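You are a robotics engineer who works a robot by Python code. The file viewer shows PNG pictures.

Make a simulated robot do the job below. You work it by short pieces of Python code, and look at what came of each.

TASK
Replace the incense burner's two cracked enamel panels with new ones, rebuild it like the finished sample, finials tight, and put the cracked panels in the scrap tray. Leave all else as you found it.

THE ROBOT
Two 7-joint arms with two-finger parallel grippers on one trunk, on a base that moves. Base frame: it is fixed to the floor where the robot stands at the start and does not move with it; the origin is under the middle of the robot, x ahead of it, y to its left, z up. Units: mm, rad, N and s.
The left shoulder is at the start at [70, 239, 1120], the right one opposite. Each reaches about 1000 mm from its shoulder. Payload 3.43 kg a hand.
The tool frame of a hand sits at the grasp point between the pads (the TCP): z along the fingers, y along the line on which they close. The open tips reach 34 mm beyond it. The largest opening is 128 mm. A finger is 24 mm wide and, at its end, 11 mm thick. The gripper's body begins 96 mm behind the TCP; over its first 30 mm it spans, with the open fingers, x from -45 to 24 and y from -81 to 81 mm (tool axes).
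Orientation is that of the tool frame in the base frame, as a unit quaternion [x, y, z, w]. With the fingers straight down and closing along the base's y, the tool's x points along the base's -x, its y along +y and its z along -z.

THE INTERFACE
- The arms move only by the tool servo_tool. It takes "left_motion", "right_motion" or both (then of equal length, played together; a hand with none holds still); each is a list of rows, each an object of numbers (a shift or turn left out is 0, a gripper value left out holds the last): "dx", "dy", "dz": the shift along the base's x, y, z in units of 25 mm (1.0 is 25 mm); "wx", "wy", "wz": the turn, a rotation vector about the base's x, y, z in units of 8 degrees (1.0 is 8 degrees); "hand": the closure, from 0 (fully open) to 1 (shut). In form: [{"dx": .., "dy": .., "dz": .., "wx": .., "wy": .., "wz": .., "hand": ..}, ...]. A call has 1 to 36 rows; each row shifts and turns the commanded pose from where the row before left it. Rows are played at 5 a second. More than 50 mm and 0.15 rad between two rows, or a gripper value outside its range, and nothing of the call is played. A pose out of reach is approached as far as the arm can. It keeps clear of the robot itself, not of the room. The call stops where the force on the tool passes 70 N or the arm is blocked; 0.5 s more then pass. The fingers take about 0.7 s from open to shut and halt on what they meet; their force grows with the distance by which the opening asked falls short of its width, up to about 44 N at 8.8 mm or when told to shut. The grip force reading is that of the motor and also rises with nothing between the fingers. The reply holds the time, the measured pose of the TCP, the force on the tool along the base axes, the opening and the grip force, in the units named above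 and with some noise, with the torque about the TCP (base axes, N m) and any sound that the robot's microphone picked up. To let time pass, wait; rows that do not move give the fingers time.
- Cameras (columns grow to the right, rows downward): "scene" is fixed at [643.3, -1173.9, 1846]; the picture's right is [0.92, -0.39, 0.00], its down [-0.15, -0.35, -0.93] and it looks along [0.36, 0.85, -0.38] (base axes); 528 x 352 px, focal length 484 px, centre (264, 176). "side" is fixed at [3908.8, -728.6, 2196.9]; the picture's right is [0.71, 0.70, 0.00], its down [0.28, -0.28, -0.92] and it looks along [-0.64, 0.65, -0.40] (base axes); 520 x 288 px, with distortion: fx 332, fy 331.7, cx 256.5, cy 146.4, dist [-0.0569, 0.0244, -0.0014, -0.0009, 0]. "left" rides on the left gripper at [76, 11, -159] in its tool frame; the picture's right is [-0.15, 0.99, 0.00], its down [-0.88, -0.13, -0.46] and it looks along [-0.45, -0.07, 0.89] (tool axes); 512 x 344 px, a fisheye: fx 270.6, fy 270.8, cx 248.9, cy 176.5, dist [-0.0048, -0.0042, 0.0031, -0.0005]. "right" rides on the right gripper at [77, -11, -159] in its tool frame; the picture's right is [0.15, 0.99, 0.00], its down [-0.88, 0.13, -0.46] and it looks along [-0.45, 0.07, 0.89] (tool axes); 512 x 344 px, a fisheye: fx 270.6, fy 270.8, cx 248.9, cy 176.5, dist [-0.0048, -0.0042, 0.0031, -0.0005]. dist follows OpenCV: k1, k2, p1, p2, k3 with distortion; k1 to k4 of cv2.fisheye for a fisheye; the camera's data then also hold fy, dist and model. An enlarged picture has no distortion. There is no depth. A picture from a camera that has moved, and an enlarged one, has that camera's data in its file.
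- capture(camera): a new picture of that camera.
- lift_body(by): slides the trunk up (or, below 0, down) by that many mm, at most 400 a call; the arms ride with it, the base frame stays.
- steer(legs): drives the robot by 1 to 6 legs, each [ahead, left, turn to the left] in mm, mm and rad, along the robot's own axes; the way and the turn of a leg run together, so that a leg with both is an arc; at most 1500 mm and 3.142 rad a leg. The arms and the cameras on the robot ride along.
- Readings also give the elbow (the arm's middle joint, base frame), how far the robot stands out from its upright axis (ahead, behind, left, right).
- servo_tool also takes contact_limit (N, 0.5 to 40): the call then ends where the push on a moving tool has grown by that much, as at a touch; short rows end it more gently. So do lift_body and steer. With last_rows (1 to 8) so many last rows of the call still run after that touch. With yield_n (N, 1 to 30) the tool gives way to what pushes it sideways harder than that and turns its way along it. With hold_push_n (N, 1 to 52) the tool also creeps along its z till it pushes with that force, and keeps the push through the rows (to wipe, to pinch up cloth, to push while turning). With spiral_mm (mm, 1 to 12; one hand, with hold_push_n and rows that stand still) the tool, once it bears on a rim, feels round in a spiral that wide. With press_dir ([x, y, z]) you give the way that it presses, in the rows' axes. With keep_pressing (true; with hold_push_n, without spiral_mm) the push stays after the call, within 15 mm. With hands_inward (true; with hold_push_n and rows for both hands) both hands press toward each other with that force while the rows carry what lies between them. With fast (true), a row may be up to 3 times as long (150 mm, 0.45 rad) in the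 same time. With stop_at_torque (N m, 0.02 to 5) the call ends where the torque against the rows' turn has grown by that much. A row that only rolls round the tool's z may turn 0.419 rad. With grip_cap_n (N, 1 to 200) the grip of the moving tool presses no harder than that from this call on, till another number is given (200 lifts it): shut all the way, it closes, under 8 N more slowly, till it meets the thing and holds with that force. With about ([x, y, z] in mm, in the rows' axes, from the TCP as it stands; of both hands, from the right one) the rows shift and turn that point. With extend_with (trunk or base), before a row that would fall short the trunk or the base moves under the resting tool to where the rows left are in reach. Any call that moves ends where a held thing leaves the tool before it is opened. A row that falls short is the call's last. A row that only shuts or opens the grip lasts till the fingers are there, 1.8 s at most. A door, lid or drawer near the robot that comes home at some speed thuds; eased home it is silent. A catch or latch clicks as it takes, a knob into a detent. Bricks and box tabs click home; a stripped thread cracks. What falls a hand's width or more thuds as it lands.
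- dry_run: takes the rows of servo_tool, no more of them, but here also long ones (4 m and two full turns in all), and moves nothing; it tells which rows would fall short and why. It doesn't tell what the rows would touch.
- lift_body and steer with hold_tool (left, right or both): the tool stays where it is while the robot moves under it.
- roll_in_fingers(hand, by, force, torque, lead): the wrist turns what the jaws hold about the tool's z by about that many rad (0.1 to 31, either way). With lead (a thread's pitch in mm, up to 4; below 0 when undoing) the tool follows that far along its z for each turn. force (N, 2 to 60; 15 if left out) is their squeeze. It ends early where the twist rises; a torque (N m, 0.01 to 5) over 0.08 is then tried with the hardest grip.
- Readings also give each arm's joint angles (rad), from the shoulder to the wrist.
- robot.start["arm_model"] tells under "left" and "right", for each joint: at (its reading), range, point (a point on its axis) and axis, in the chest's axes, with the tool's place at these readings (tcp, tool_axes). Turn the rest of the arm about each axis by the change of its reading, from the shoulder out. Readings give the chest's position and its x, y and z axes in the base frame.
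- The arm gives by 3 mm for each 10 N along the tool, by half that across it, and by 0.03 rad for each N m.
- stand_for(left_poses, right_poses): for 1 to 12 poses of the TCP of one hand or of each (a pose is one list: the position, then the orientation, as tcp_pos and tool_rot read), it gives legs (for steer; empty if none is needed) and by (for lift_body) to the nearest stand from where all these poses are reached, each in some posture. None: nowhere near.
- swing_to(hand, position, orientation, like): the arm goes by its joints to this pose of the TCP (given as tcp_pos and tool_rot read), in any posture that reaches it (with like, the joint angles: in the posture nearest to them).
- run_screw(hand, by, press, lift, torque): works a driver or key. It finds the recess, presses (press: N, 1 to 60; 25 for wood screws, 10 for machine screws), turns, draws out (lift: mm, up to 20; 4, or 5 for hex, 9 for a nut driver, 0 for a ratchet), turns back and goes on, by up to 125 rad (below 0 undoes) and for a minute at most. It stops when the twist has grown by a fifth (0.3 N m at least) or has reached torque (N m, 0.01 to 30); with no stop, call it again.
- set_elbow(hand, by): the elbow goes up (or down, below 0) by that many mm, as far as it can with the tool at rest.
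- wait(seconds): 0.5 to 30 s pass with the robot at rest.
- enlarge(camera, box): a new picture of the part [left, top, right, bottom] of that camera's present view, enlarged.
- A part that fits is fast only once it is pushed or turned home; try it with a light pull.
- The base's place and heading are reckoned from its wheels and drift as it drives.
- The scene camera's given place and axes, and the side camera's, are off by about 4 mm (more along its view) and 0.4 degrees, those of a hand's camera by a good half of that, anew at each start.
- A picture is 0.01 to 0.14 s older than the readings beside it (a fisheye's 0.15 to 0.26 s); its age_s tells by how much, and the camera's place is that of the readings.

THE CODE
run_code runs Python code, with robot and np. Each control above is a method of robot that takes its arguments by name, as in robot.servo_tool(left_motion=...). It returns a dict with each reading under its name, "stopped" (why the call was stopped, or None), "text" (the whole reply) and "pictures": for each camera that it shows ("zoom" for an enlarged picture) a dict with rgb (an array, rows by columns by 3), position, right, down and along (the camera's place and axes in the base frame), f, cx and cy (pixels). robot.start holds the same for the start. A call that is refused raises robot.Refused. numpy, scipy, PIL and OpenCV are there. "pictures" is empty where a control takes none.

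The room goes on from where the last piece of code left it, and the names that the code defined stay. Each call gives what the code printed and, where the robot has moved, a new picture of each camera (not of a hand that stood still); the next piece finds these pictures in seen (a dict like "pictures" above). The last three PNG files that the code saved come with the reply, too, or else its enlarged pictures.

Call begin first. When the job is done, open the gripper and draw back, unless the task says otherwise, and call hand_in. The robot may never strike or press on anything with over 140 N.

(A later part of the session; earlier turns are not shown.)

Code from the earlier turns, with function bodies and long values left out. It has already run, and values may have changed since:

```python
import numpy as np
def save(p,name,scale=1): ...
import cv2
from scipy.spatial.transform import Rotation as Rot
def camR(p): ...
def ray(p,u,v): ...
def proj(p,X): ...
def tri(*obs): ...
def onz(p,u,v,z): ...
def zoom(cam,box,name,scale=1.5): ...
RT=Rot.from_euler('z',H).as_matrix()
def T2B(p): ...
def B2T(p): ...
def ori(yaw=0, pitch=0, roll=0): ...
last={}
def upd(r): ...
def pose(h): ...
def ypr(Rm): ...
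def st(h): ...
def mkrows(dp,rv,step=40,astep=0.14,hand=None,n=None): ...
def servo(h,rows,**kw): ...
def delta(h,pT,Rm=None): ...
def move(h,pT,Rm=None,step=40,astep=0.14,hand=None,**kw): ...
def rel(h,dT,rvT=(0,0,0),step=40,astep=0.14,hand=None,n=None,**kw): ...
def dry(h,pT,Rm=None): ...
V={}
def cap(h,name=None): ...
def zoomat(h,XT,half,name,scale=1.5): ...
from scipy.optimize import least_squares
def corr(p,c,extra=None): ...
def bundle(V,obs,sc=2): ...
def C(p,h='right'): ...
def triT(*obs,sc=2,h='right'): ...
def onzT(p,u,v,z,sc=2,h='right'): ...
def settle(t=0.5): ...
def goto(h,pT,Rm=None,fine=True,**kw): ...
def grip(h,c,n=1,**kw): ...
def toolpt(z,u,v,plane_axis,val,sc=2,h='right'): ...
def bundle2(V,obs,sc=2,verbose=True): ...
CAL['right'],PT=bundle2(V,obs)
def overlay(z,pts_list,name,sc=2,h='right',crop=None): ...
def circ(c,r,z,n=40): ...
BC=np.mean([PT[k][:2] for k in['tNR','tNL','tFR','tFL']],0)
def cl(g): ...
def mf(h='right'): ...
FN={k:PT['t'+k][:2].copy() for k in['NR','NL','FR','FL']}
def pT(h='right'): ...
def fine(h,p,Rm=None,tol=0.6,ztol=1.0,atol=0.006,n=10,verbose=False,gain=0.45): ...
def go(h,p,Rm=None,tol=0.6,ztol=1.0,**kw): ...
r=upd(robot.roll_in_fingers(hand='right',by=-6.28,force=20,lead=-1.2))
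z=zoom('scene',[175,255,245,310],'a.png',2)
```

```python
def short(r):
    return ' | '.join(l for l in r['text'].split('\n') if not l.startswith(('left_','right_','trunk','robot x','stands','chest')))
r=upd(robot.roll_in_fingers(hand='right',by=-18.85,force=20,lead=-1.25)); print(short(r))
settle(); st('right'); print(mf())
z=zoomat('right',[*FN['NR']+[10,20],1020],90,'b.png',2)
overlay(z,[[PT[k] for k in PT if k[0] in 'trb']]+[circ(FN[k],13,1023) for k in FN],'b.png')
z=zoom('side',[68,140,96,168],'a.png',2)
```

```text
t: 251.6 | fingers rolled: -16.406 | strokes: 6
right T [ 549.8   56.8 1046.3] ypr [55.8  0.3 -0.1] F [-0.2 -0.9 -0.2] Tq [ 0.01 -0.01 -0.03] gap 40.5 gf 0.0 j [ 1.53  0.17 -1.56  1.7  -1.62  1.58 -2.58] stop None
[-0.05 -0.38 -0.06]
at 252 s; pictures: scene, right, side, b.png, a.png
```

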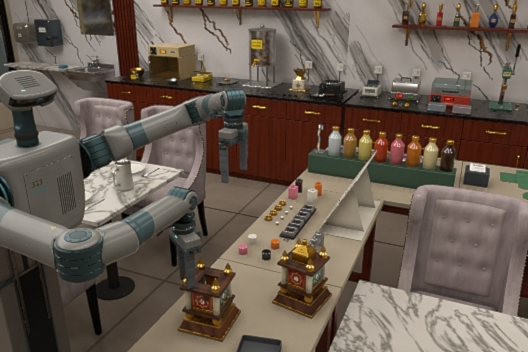

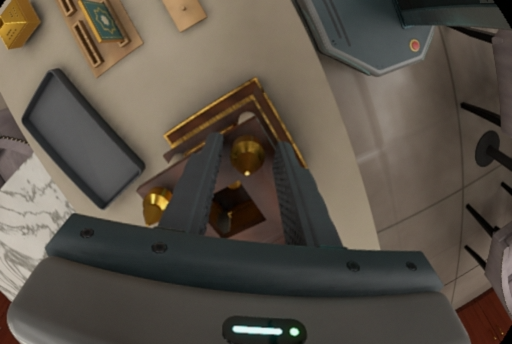

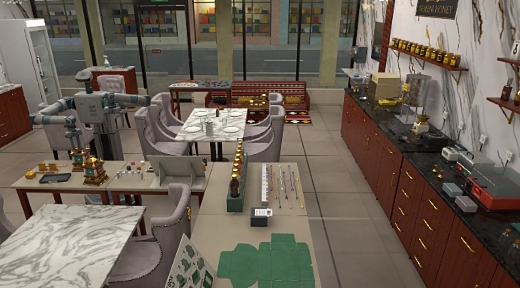

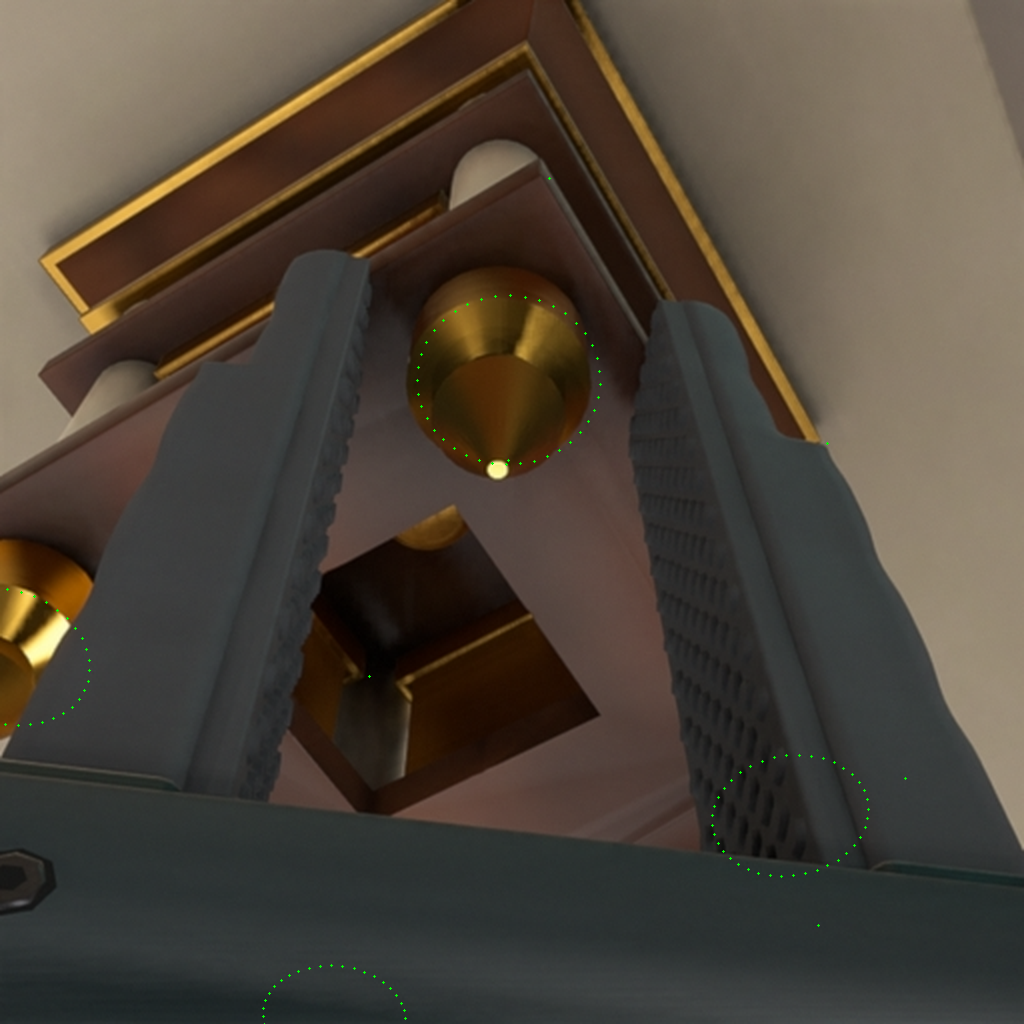

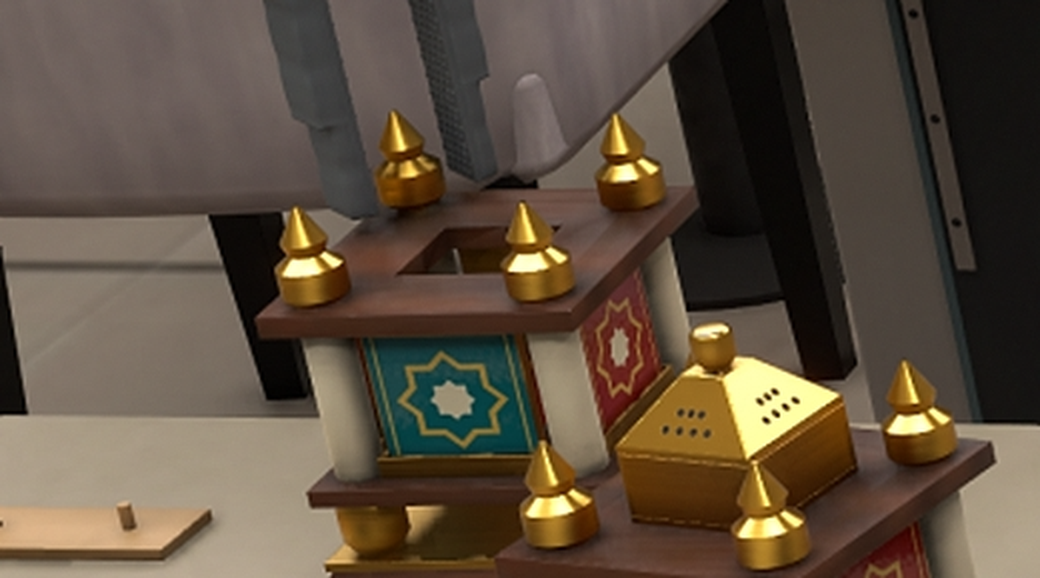

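```python
BC0=BC.copy(); BY0=5.0
def rot2(d): d=np.radians(d); return np.array([[np.cos(d),-np.sin(d)],[np.sin(d),np.cos(d)]])
LOC={k:np.r_[rot2(-BY0)@(v[:2]-BC0),v[2]] for k,v in PT.items() if k[0] in 'trb'}
for k in LOC: print(k,LOC[k].round(1),end='; ')
SG=dict(NR=(-1,-1),NL=(-1,1),FR=(1,-1),FL=(1,1))
for k,s in SG.items():
    LOC['t'+k]=np.array([46*s[0],46*s[1],1047.7]); LOC['r'+k]=np.array([64*s[0],64*s[1],1005.2]); LOC['b'+k]=np.array([75*s[0],75*s[1],859.0])
BP=np.array([*BC0,BY0])
def W(loc,bp=None):
    bp=BP if bp is None else bp; loc=np.array(loc,float); return np.r_[bp[:2]+rot2(bp[2])@loc[:2],loc[2:]]
def fitB(views,sc=2,h='right'):
    def res(x):
        out=[]
        for z,o in views:
            q=C(z,h); out+= [(proj(q,T2B(W(LOC[k],x)))[0]*sc-np.array(uv)) for k,uv in o.items()]
        return np.concatenate(out)
    s=least_squares(res,BP); print('fit',s.x.round(2),'res',s.fun.round(1)); return s.x
BP=fitB([(z_:=None) or (zoomat('right',[*FN['NR']+[10,20],1020],90,'b.png',2),dict(rNR=(541,176),bFR=(40,260),bNL=(822,441)))])
zz=zoomat('right',[*FN['NR']+[10,20],1020],90,'b.png',2)
def height_at(z,u,v,xy,sc=2,h='right'):
    o,d=ray(C(z,h),u/sc,v/sc); P=T2B([*xy,0]); t=((P-o)[:2]@d[:2])/(d[:2]@d[:2]); X=o+t*d; return X[2],np.linalg.norm((X-P)[:2])
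print(height_at(zz,497,469,W(LOC['tNR'])[:2]),W(LOC['tNR']))
```

```text
bFL [ 74.6  75.1 858.7]; bNL [-75.4  74.8 858.6]; bNR [-75.3 -75.2 859.8]; rFL [  63.9   64.  1005. ]; rFR [  63.9  -64.  1004.9]; rNL [ -63.9   63.9 1005.3]; rNR [ -63.8  -64.1 1005.2]; tFL [  46.1   46.  1047.6]; tFR [  46.1  -46.  1047.8]; tNL [ -46.1   46.1 1047.7]; tNR [ -46.   -46.  1047.8]; fit [593.35 104.91   5.04] res [-0.2 -2.   1.   1.4 -0.8  2.3]
(np.float64(1051.3190531756352), np.float64(0.13040537024570115)) [ 551.569   55.048 1047.7  ]
at 252 s; pictures: b.png
```

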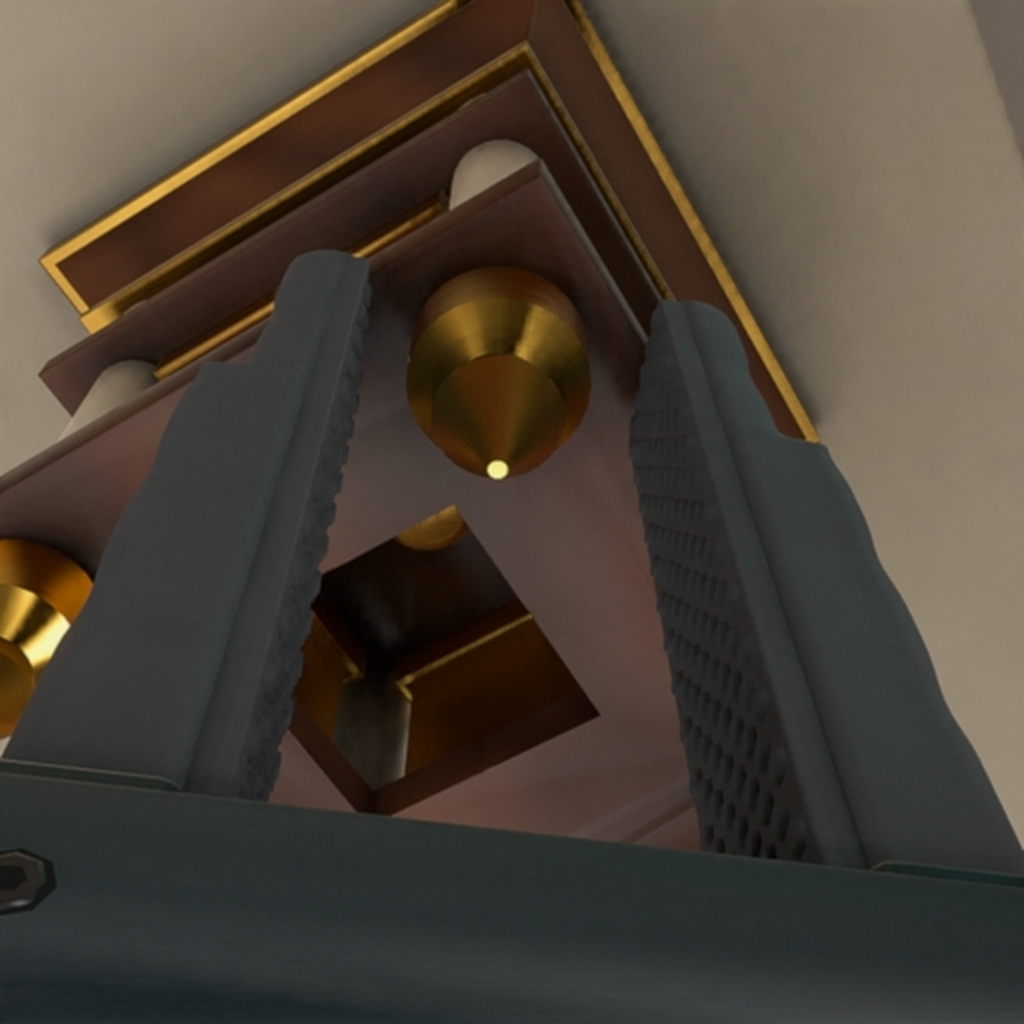

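```python
def fin(k): return W(LOC['t'+k])[:2]
def model_ov(z,name,sc=2):
    overlay(z,[[W(LOC[k]) for k in LOC]]+[circ(fin(k),13,1023,24) for k in SG],name,sc)
fine('right',[*fin('NR'),1046.3],ori(55.8)); st('right')
r=upd(robot.roll_in_fingers(hand='right',by=-18.85,force=20,lead=-1.0)); print(short(r))
settle(); st('right'); print(mf())
z=zoomat('right',[*fin('NR')+[10,20],1020],90,'b.png',2); model_ov(z,'b.png')
z2=zoom('side',[68,140,96,168],'a.png',2)
```

```text
right T [ 551.9   55.3 1046.1] ypr [55.6 -0.   0. ] F [ 0.  -0.3 -0.1] Tq [-0.02 -0.01  0.01] gap 40.5 gf 0.2 j [ 1.53  0.17 -1.56  1.69 -1.61  1.58 -2.59] stop None
t: 316.8 | fingers rolled: -12.566 | strokes: 6 | stopped: it has come off its thread and is still held
right T [ 550.8   54.5 1051.9] ypr [57.3 -0.2  0.1] F [ 0.3 -1.  -1.2] Tq [0.01 0.   0.  ] gap 25.1 gf 41.9 j [ 1.53  0.17 -1.55  1.69 -1.6   1.59 -2.62] stop None
[ 0.41 -0.25 -0.81]
at 317 s; pictures: scene, right, side, b.png, a.png
```

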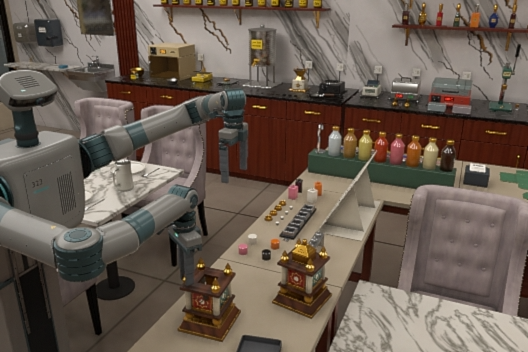

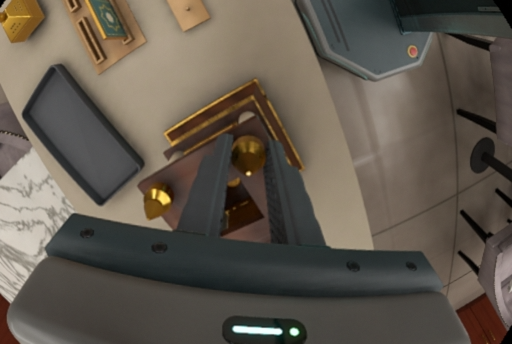

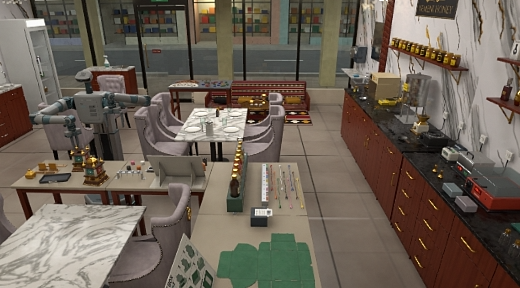

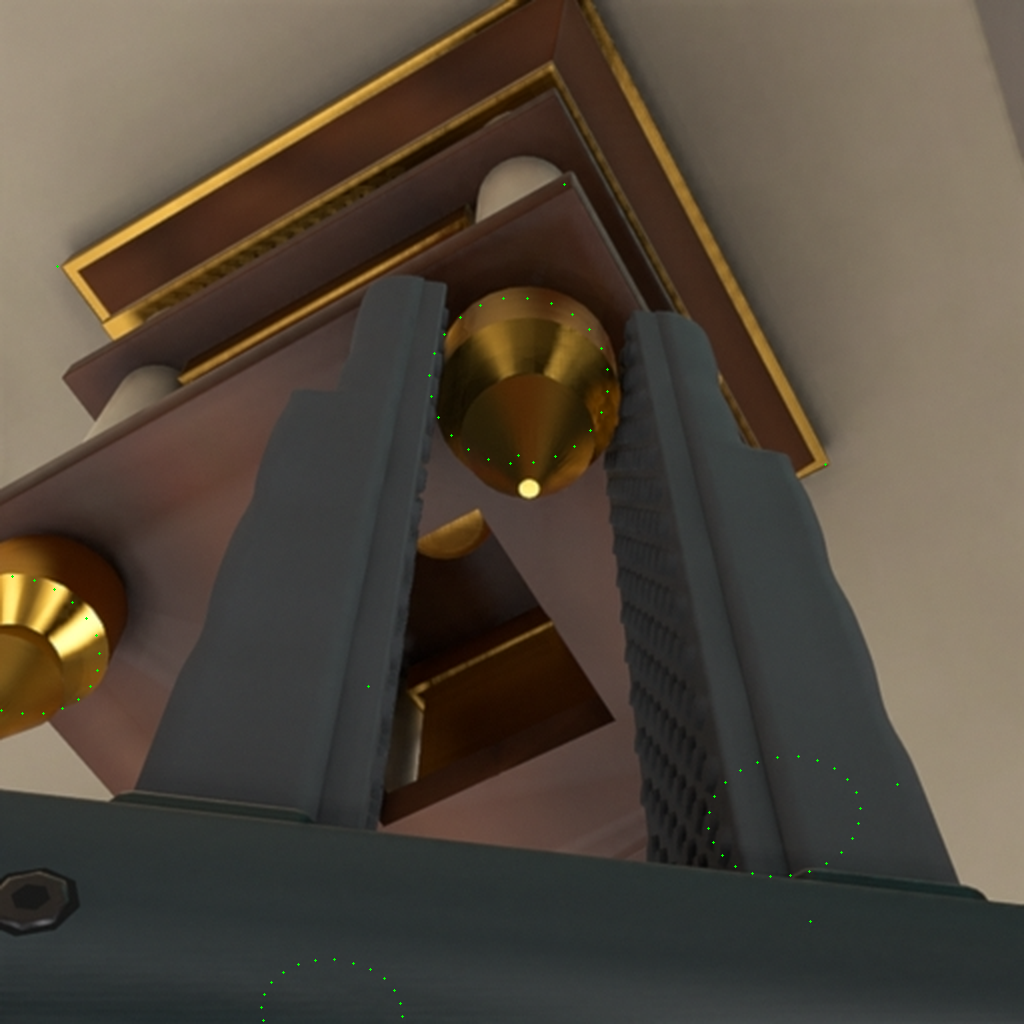

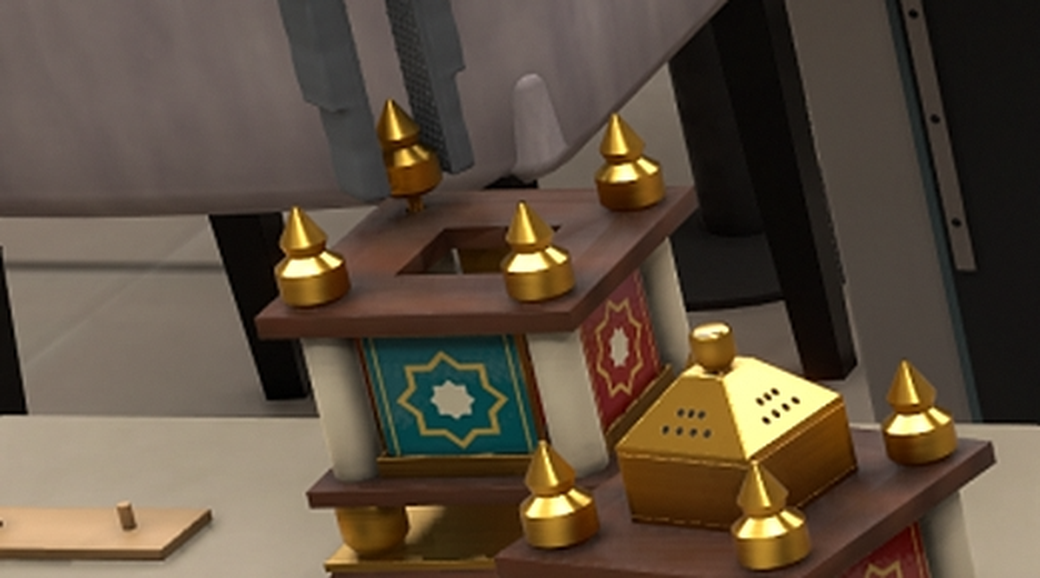

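```python
print(toolpt(z,529,489,2,-5.2))
BP=fitB([(z,dict(rNR=(570,186),bFR=(62,267),bNL=(828,463)))])
rel('right',[0,0,14],step=2,contact_limit=5); settle(); st('right'); print(mf())
rel('right',[0,0,50],step=10); settle()
z2=zoom('side',[68,132,96,160],'a.png',2)
z3=zoom('scene',[165,245,235,305],'c.png',2)
move('right',[560,-100,1115],ori(20)); 
move('right',[566,-279,1000],ori(0)); settle()
go('right',[566,-279,925],ori(0),step=20); st('right')
z=zoomat('right',[566,-279,880],60,'b.png',2)
overlay(z,[circ(PT['P1'],2.5,862,12),circ(PT['P1'],2.5,852,12),circ(PT['P2'],2.5,862,12),[PT['sNR'],PT['sFR']]],'b.png')
```

```text
[-0.9  0.9 -5.2]
fit [592.57 105.4    5.12] res [ 0.1 -0.7 -0.8  0.5  0.7  1.2]
right T [ 550.8   55.9 1066.9] ypr [57.3 -0.3  0.1] F [ 0.4 -0.6 -0.6] Tq [-0.01 -0.03 -0.02] gap 25.1 gf 42.1 j [ 1.55  0.16 -1.53  1.69 -1.58  1.61 -2.62] stop None
[ 0.23 -0.18 -0.47]
right T [ 567.4 -277.6  924.2] ypr [-0.3  0.2 -0.1] F [ 0.1 -0.5 -0.7] Tq [0.02 0.01 0.02] gap 25.1 gf 42.3 j [ 1.32  0.86 -1.61  1.87 -1.8   1.4  -2.11] stop None
at 337 s; pictures: scene, right, side, a.png, c.png, b.png
```

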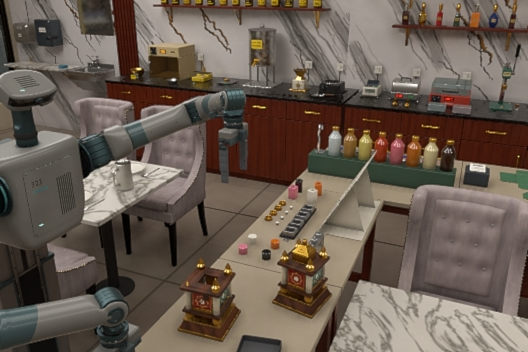

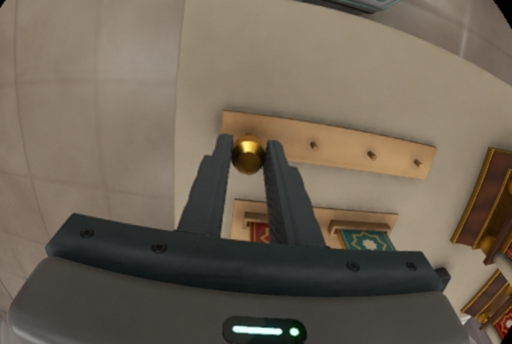

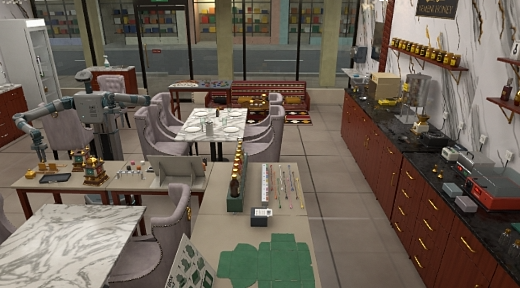

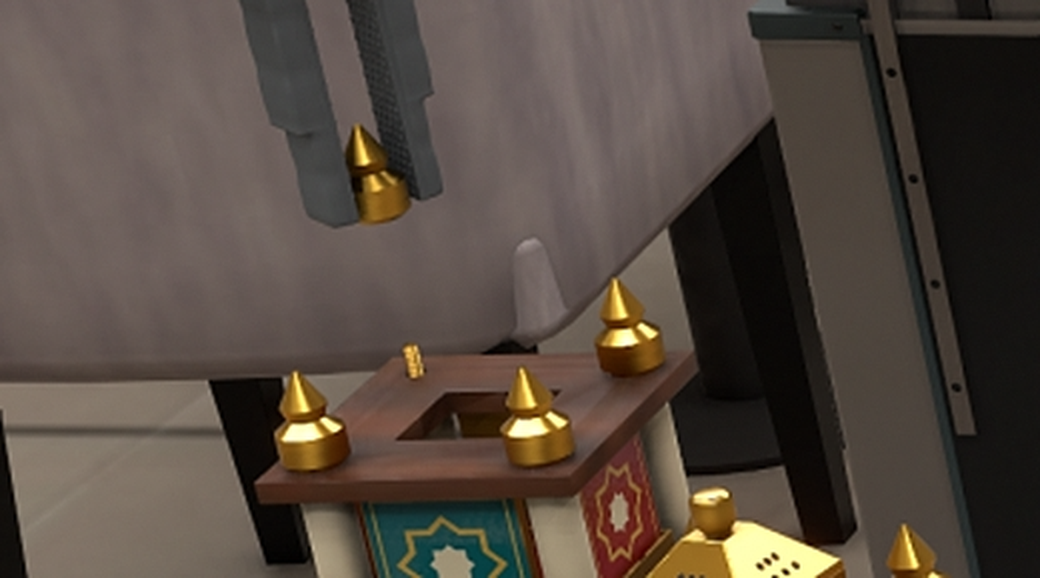

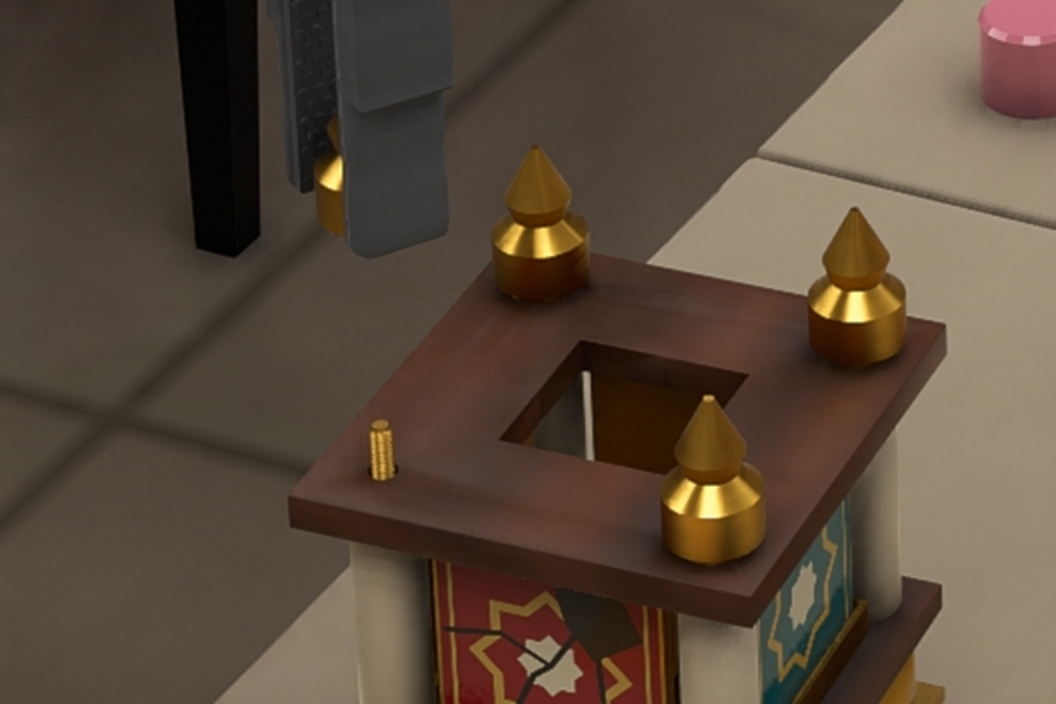

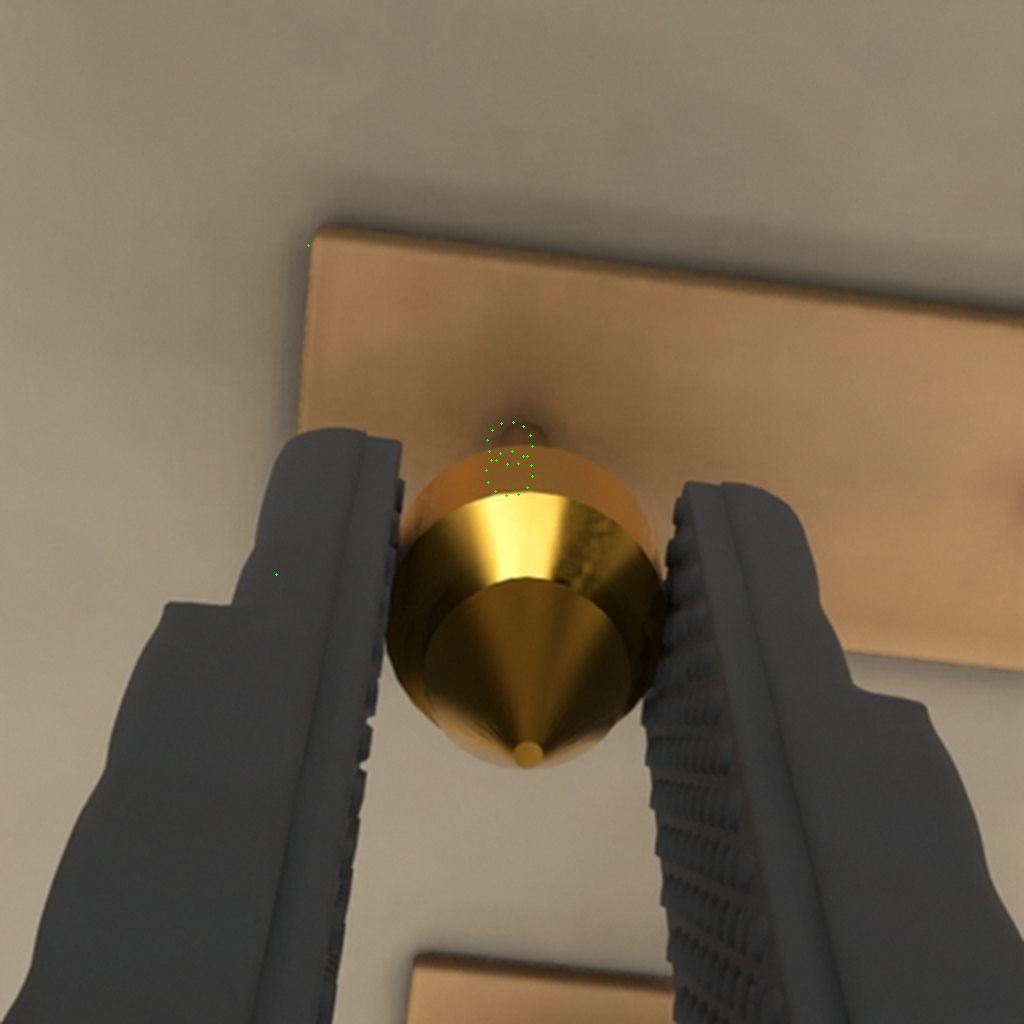

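```python
print('tip',toolpt(z,528,755,2,-5.2),'pads',toolpt(z,400,441,0,12),toolpt(z,685,484,0,12))
print('peg base near edge',onzT(z,524,422,852.5),onzT(z,524,422,854), 'corner',onzT(z,316,237,852.5),onzT(z,316,237,854))
print(triT((z,316,237),(V['p180'],753,637)),triT((z,316,237),(V['p0'],218,349)))
z_=zoomat('right',[566,-190,860],90,'b.png',2)
overlay(z_,[circ(PT[k],2.5,h_,12) for k in['P1','P2','P3','P4'] for h_ in(852,862)],'b.png')
```

```text
tip [ 1.7  0.3 -5.2] pads [ 12.  -13.3  36.8] [12. 14. 36.]
peg base near edge [ 563.3 -278.   852.5] [ 562.8 -278.   854. ] corner [ 546.1 -302.8  852.5] [ 545.8 -302.7  854. ]
(array([ 546.6, -303.4,  852.2]), [0.7, 0.7]) (array([ 546.8, -303.1,  851.2]), [0.4, 0.4])
at 337 s; pictures: b.png
```

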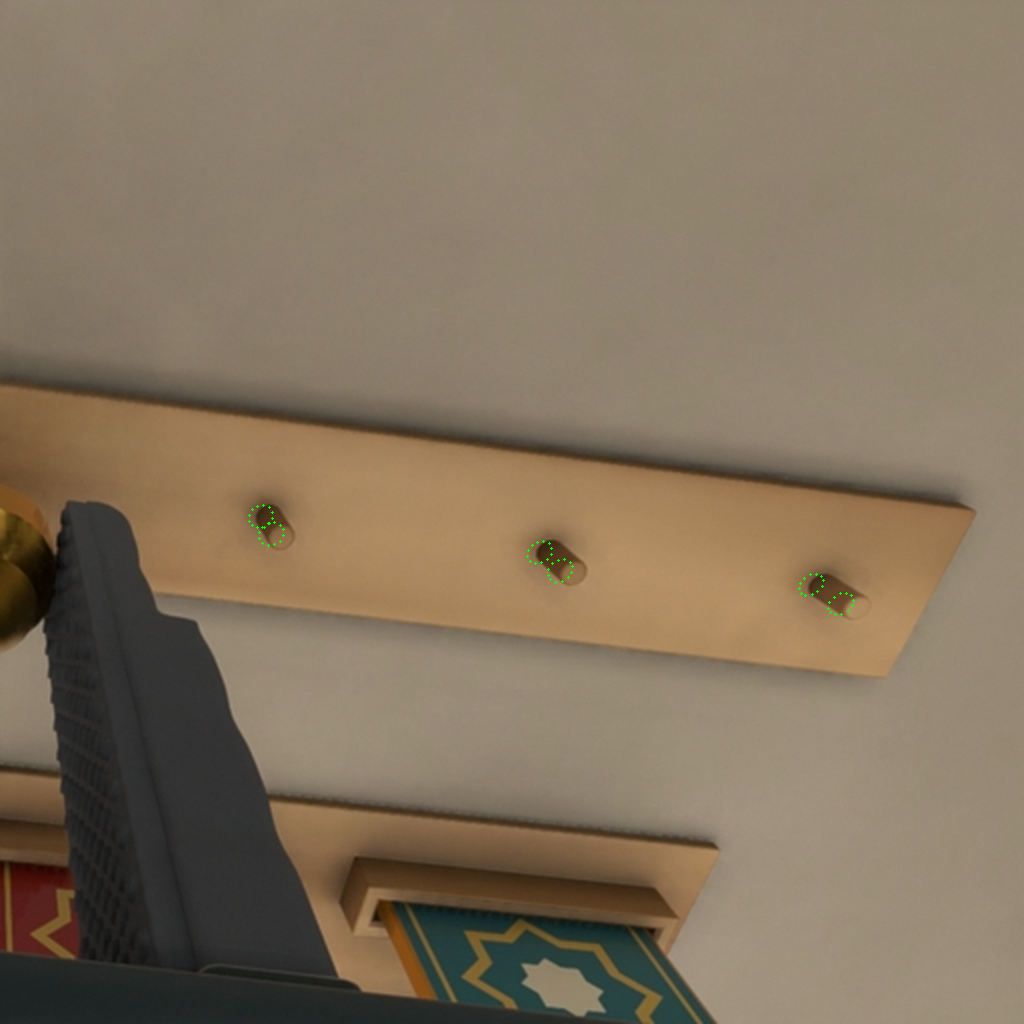

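```python
r=robot.capture(camera='right'); print(r.keys()); print(r['text'][:300])
for k,v in list(V.items())+[('z',z),('z_',z_),('zz',zz)]:
    p,Rm=v['tcp']; print(k,((np.array(v['position'])-p)@Rm).round(1),(Rm.T@np.array(v['along'])).round(4),v['f'],v['age_s'])
settle(); st('right')
```

```text
dict_keys(['stopped', 'text', 'taken', 'pictures'])
taken
f [  75.1  -10.2 -160.6] [-0.45   0.067  0.891] 865.3 0.177
0 [  74.   -10.3 -158.8] [-0.449  0.066  0.891] 715.3 0.179
-90 [  75.8  -11.6 -159.4] [-0.449  0.066  0.891] 714.8 0.181
-180 [  76.4  -12.8 -160.2] [-0.451  0.067  0.89 ] 713.9 0.185
p180 [  77.8  -11.6 -160.6] [-0.449  0.067  0.891] 449.6 0.191
p0 [  76.8  -10.6 -158.7] [-0.452  0.067  0.889] 449.6 0.173
closed [  77.4  -11.8 -158.4] [-0.453  0.065  0.889] 1101.9 0.179
t [  76.    -9.6 -158.8] [-0.453  0.063  0.889] 795.8 0.161
lid [  77.1  -11.2 -157.5] [-0.451  0.066  0.89 ] 699.2 0.177
lid2 [  75.6  -10.9 -158.6] [-0.451  0.066  0.89 ] 696.0 0.173
n1 [  75.   -11.7 -160.9] [-0.448  0.064  0.892] 686.1 0.166
z [  77.7  -11.5 -159. ] [-0.452  0.068  0.889] 1090.6 0.184
z_ [  77.7  -11.5 -159. ] [-0.452  0.068  0.889] 590.5 0.184
zz [  76.6  -12.7 -160.2] [-0.45   0.065  0.891] 708.1 0.19
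right T [ 567.4 -277.7  924.2] ypr [-0.3  0.2 -0.1] F [-0.7 -0.2 -0.9] Tq [-0.01  0.02  0.02] gap 25.1 gf 42.4 j [ 1.32  0.86 -1.61  1.87 -1.8   1.4  -2.11] stop None
at 338 s; pictures: scene, side
```

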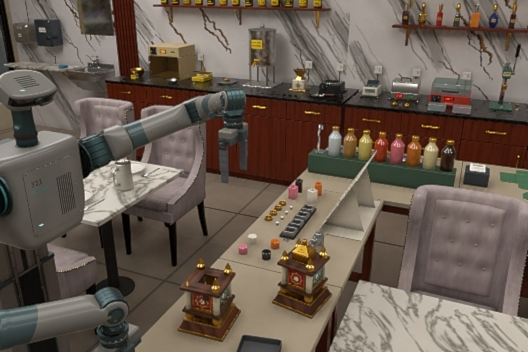

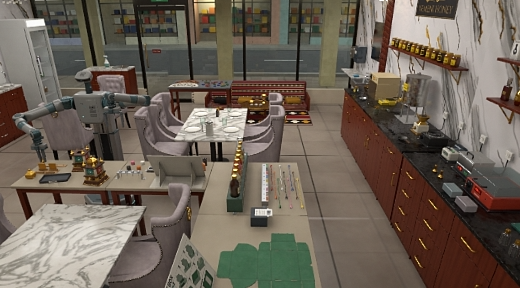

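```python
rng=np.random.default_rng(0); SAMP={'right':[],'left':[]}
def orth(M): U,_,Vt=np.linalg.svd(M); return U@Vt
def sample(h):
    p=cap(h); t,Rm=pose(h); SAMP[h].append(((np.array(p['position'])-t)@Rm, Rm.T@orth(camR(p)))); return p
cum=np.zeros(3); p0=sample('right'); c0=B2T(p0['position']); t0=pT(); log=[]
for i in range(30):
    tgt=rng.uniform(-4,4,3)+[0,0,8]; rv=rng.uniform(-1,1,3) if i>=10 else np.zeros(3)
    if i>=10: rv=rv-crv; crv=crv+rv
    else: crv=np.zeros(3)
    rel('right',tgt-cum,rv); cum=tgt; settle(); p=sample('right')
    if i<10: print((B2T(p['position'])-c0-cum).round(2),(pT()-t0-cum).round(2))
rel('right',-cum,-crv); settle()
M=np.array([s[0] for s in SAMP['right']]); print(M.mean(0),M.std(0))
Rr=Rot.from_matrix(np.array([s[1] for s in SAMP['right']])); print(np.degrees((Rr*Rr.mean().inv()).as_rotvec().std(0)), Rr.mean().as_matrix().T)
```

```text
[ 0.2  -0.58 -0.33] [-1.14 -0.71  0.77]
[-0.48 -1.76  0.4 ] [-2.86 -2.42  0.4 ]
[-0.59 -1.26  2.05] [-1.06 -0.15  0.65]
[ 0.21 -1.04  1.28] [-1.09 -2.15  1.88]
[ 0.1  -1.18  2.56] [-1.61 -1.1   1.16]
[-0.86 -1.49  1.07] [-3.07 -0.94  1.27]
[-0.63 -1.95  0.37] [-2.52 -0.61  0.87]
[-1.71 -0.14 -0.48] [-2.29 -1.65 -0.68]
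[-0.42 -1.17  1.12] [-3.   -0.14 -0.38]
[ 0.08 -0.48  0.3 ] [-2.03 -0.85  0.6 ]
[  75.897  -11.423 -159.315] [0.861 0.948 0.772]
[0.066 0.061 0.056] [[ 0.146  0.989  0.   ]
 [-0.881  0.13  -0.456]
 [-0.451  0.066  0.89 ]]
at 375 s; pictures: scene, side
```

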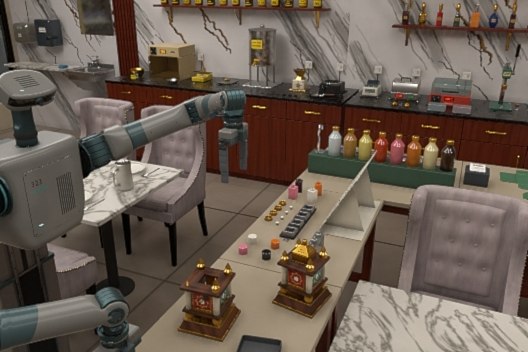

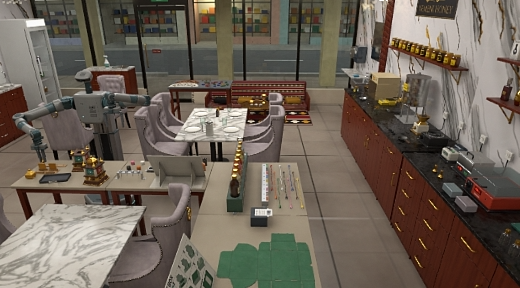

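```python
def gray(p): return cv2.cvtColor(np.asarray(p['rgb']).astype('uint8'),cv2.COLOR_RGB2GRAY).astype('float32')
def zb(cam,box): return robot.enlarge(camera=cam,box=[int(b) for b in box])['pictures']['zoom']
box=[285,115,345,175]
za=zb('right',box); ga=gray(za)
uv0=proj(C(za),T2B(PT['P2']))[0]; u0,v0=int(uv0[0]),int(uv0[1]); tpl=ga[v0-60:v0+50,u0-50:u0+50]
def match(g,tpl):
    m=cv2.matchTemplate(g,tpl,cv2.TM_CCOEFF_NORMED); _,mx,_,(x,y)=cv2.minMaxLoc(m)
    dx=0.5*(m[y,x-1]-m[y,x+1])/(m[y,x-1]-2*m[y,x]+m[y,x+1]); dy=0.5*(m[y-1,x]-m[y+1,x])/(m[y-1,x]-2*m[y,x]+m[y+1,x]); return x+dx,y+dy,mx
Pa=onz(C(za),u0,v0,858); cum=np.zeros(3); rows=[]
for i in range(14):
    tgt=np.r_[rng.uniform(-3,3,2),0]; rel('right',tgt-cum); cum=tgt; settle(0.7); q=zb('right',box)
    x,y,mx=match(gray(q),tpl); true=-(onz(C(za),x+50,y+60,858)-Pa)@RT
    rows.append(np.r_[(true-cum)[:2],(B2T(q['position'])-cum)[:2],(pT()-cum)[:2]]); 
rel('right',-cum); settle()
rows=np.array(rows); rows-=rows.mean(0); print(rows.round(2)); print('sd',rows.std(0)); print('cam-true',(rows[:,2:4]-rows[:,:2]).std(0),'tcp-true',(rows[:,4:]-rows[:,:2]).std(0))
```

```text
[[ 0.66  0.37  0.32  0.77  2.17 -0.16]
 [-0.11 -0.4  -0.39 -0.54 -0.71 -0.43]
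 [-0.19 -0.25  0.17  0.29 -0.34 -0.24]
 [-0.1  -0.08  0.01 -0.91  0.19  0.91]
 [ 0.27  0.32  0.48 -0.51  0.66  1.32]
 [ 0.2   0.06  0.39 -0.23  0.14 -0.05]
 [-0.32 -0.09 -1.41  0.41 -0.01  0.02]
 [-0.25  0.13  0.05 -0.7  -1.08  0.3 ]
 [ 0.25  0.17  1.2   0.71  0.5  -0.47]
 [-0.11  0.32 -1.08  1.54  0.29  0.23]
 [ 0.18 -0.01 -0.01 -0.6   1.66 -0.56]
 [-0.12 -0.12  0.31  0.45 -1.89 -0.15]
 [ 0.01 -0.37  0.44 -0.99 -0.1  -0.4 ]
 [-0.38 -0.06 -0.49  0.31 -1.49 -0.32]]
sd [0.272 0.236 0.642 0.722 1.065 0.521]
cam-true [0.529 0.645] tcp-true [0.866 0.472]
at 394 s; pictures: scene, side, 449_zoom.png, 452_zoom.png, 455_zoom.png
```

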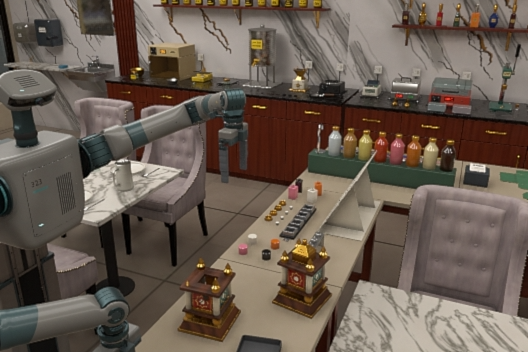

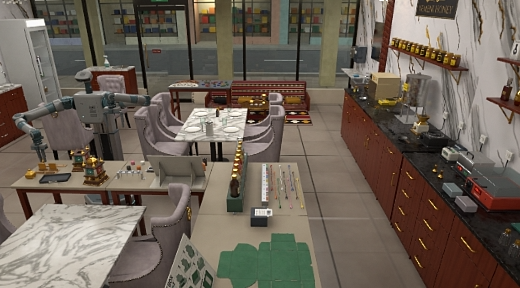

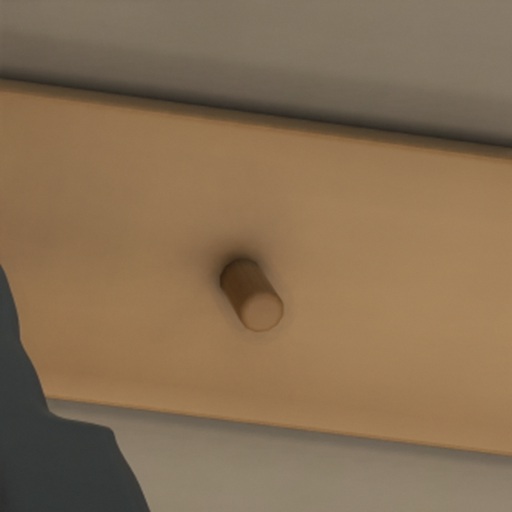

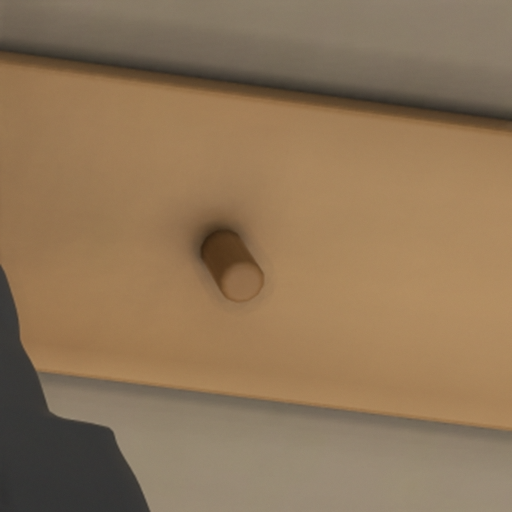

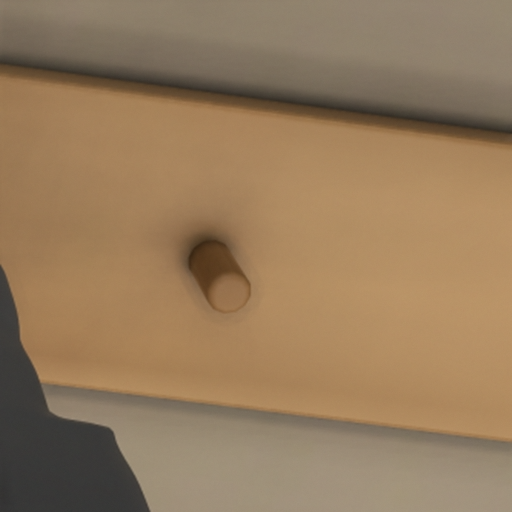

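```python
MOUNT={'right':(np.array([76.0,-11.35,-159.35]),Rr.mean().as_matrix()),'left':None}
EST={h:dict(p=np.array(last[h+'_tcp_pos'],float),P=4.0,moved=10.0) for h in('left','right')}
def raw(h): return np.array(last[h+'_tcp_pos'],float)
def pose(h): return EST[h]['p'].copy(), Rot.from_quat(last[h+'_tool_rot']).as_matrix()
def reset(h): EST[h].update(p=raw(h),P=4.0,moved=10.0)
def servo(h,rows,**kw):
    r=None
    for i in range(0,len(rows),36):
        part=rows[i:i+36]; r=upd(robot.servo_tool(**{h+'_motion':part},**kw))
        d=np.array([[q.get('dx',0),q.get('dy',0),q.get('dz',0)] for q in part]).sum(0)*25
        w=np.linalg.norm(np.array([[q.get('wx',0),q.get('wy',0),q.get('wz',0)] for q in part]).sum(0))*8
        E=EST[h]; E['p']=E['p']+d; n=np.linalg.norm(d); E['P']+=(0.05*(n>0)+0.002*n+0.004*w)**2; E['moved']+=n+w*0.5
        if r['stopped'] or any(k in kw for k in('hold_push_n','yield_n','about','extend_with')) or np.linalg.norm(E['p']-raw(h))>8: reset(h)
        if r['stopped']: print('STOPPED:',r['stopped']); break
    return r
def observe(h):
    E=EST[h]
    if E['moved']<1.4: return
    zs=[raw(h)]
    if MOUNT[h] is not None:
        p=robot.capture(camera=h)['pictures'][h]; Rt=orth(camR(p))@MOUNT[h][1].T; zs.append(np.array(p['position'])-Rt@MOUNT[h][0])
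    zm=np.mean(zs,0); Rv=0.68**2/len(zs)
    if np.linalg.norm(zm-E['p'])>3: E['P']+=9
    K=E['P']/(E['P']+Rv); E['p']=E['p']+K*(zm-E['p']); E['P']*=1-K; E['moved']=0
def settle(t=0.5):
    r=upd(robot.wait(seconds=t))
    for h in EST: observe(h)
    return r
def dither(h,n=5,amp=2.5,up=True):
    cum=np.zeros(3)
    for i in range(n):
        a=2.4*i; t=np.array([amp*np.cos(a),amp*np.sin(a),(2.0*(i%2)+1) if up else 0]); rel(h,t-cum); cum=t; settle()
    rel(h,-cum); settle()
def fine(h,p,Rm=None,tol=0.15,atol=0.004,n=3,**kw):
    for i in range(n):
        dp,rv=delta(h,p,Rm)
        if np.linalg.norm(dp)<tol and np.linalg.norm(rv)<atol: return True
        if np.linalg.norm(dp)>10: print('big miss',dp); return False
        r=servo(h,mkrows(dp,rv*(0.8 if np.linalg.norm(rv)>atol*0.7 else 0))); settle()
        if r['stopped']: return False
def go(h,p,Rm=None,nd=0,**kw):
    r=move(h,p,Rm,**kw); settle()
    if r['stopped']: return False
    fine(h,p,Rm)
    if nd: dither(h,nd); fine(h,p,Rm)
    return True
def fixp(z,h):
    if MOUNT[h] is not None:
        Rt=orth(camR(z))@MOUNT[h][1].T; z['rawpos']=z['position']; z['position']=EST[h]['p']+Rt@MOUNT[h][0]; z['tcp']=(EST[h]['p'].copy(),Rt)
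    else: z['tcp']=pose(h)
    z['P']=EST[h]['P']; return z
def zoomat(h,XT,half,name,scale=2):
    p=cap(h); uv=proj(p,T2B(XT))[0]; Hh,Ww=p['rgb'].shape[:2]
    u=int(np.clip(round(uv[0]),half,Ww-half)); v=int(np.clip(round(uv[1]),half,Hh-half))
    return fixp(zoom(h,[u-half,v-half,u+half,v+half],name,scale),h)
def st(h):
    p,Rm=pose(h)
    print(h,'T',B2T(p).round(1),'raw',B2T(raw(h)).round(1),'sd %.2f'%np.sqrt(EST[h]['P']),'ypr',ypr(Rm).round(1),'F',mf(h).round(1),'Tq',(np.array(last[h+'_wrist_torque'])@RT).round(2),'gap',last[h+'_finger_gap'],'gf',last[h+'_gripper_force'],'j7',last[h+'_joint angles'][6])
# older views: average the two noisy readings
for k,v in V.items():
    if 'rawpos' not in v:
        Rt=orth(camR(v))@MOUNT['right'][1].T; t=(v['tcp'][0]+np.array(v['position'])-Rt@MOUNT['right'][0])/2
        v['rawpos']=v['position']; v['position']=t+Rt@MOUNT['right'][0]; v['tcp']=(t,Rt); v['P']=0.68**2/2
go('right',[600,-245,990],ori(0),nd=6); st('right'); V['q1']=zoomat('right',[566,-190,860],100,'a.png')
go('right',[520,-245,990],ori(-179),nd=6); st('right'); V['q2']=zoomat('right',[566,-190,860],100,'b.png')
go('right',[566,-200,990],ori(-90),nd=6); st('right'); V['q3']=zoomat('right',[566,-170,860],100,'c.png')
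```

```text
right T [ 600.  -244.9  990.1] raw [ 601.4 -246.   990.1] sd 0.18 ypr [ 0.1 -0.   0. ] F [-0.1  0.2 -0.5] Tq [0.01 0.01 0.  ] gap 24.6 gf 40.8 j7 -2.112
right T [ 520. -245.  990.] raw [ 519.1 -244.7  989. ] sd 0.19 ypr [-179.2   -0.2    0.1] F [-0.2 -0.2 -1. ] Tq [ 0.02 -0.02 -0.02] gap 24.6 gf 40.7 j7 1.183
right T [ 566.  -199.9  990. ] raw [ 565.6 -199.9  989.8] sd 0.18 ypr [-89.9   0.3   0. ] F [ 0.4 -0.1 -0.4] Tq [ 0.01  0.01 -0.02] gap 24.6 gf 41.2 j7 -0.379
at 444 s; pictures: scene, right, side, a.png, b.png, c.png
```

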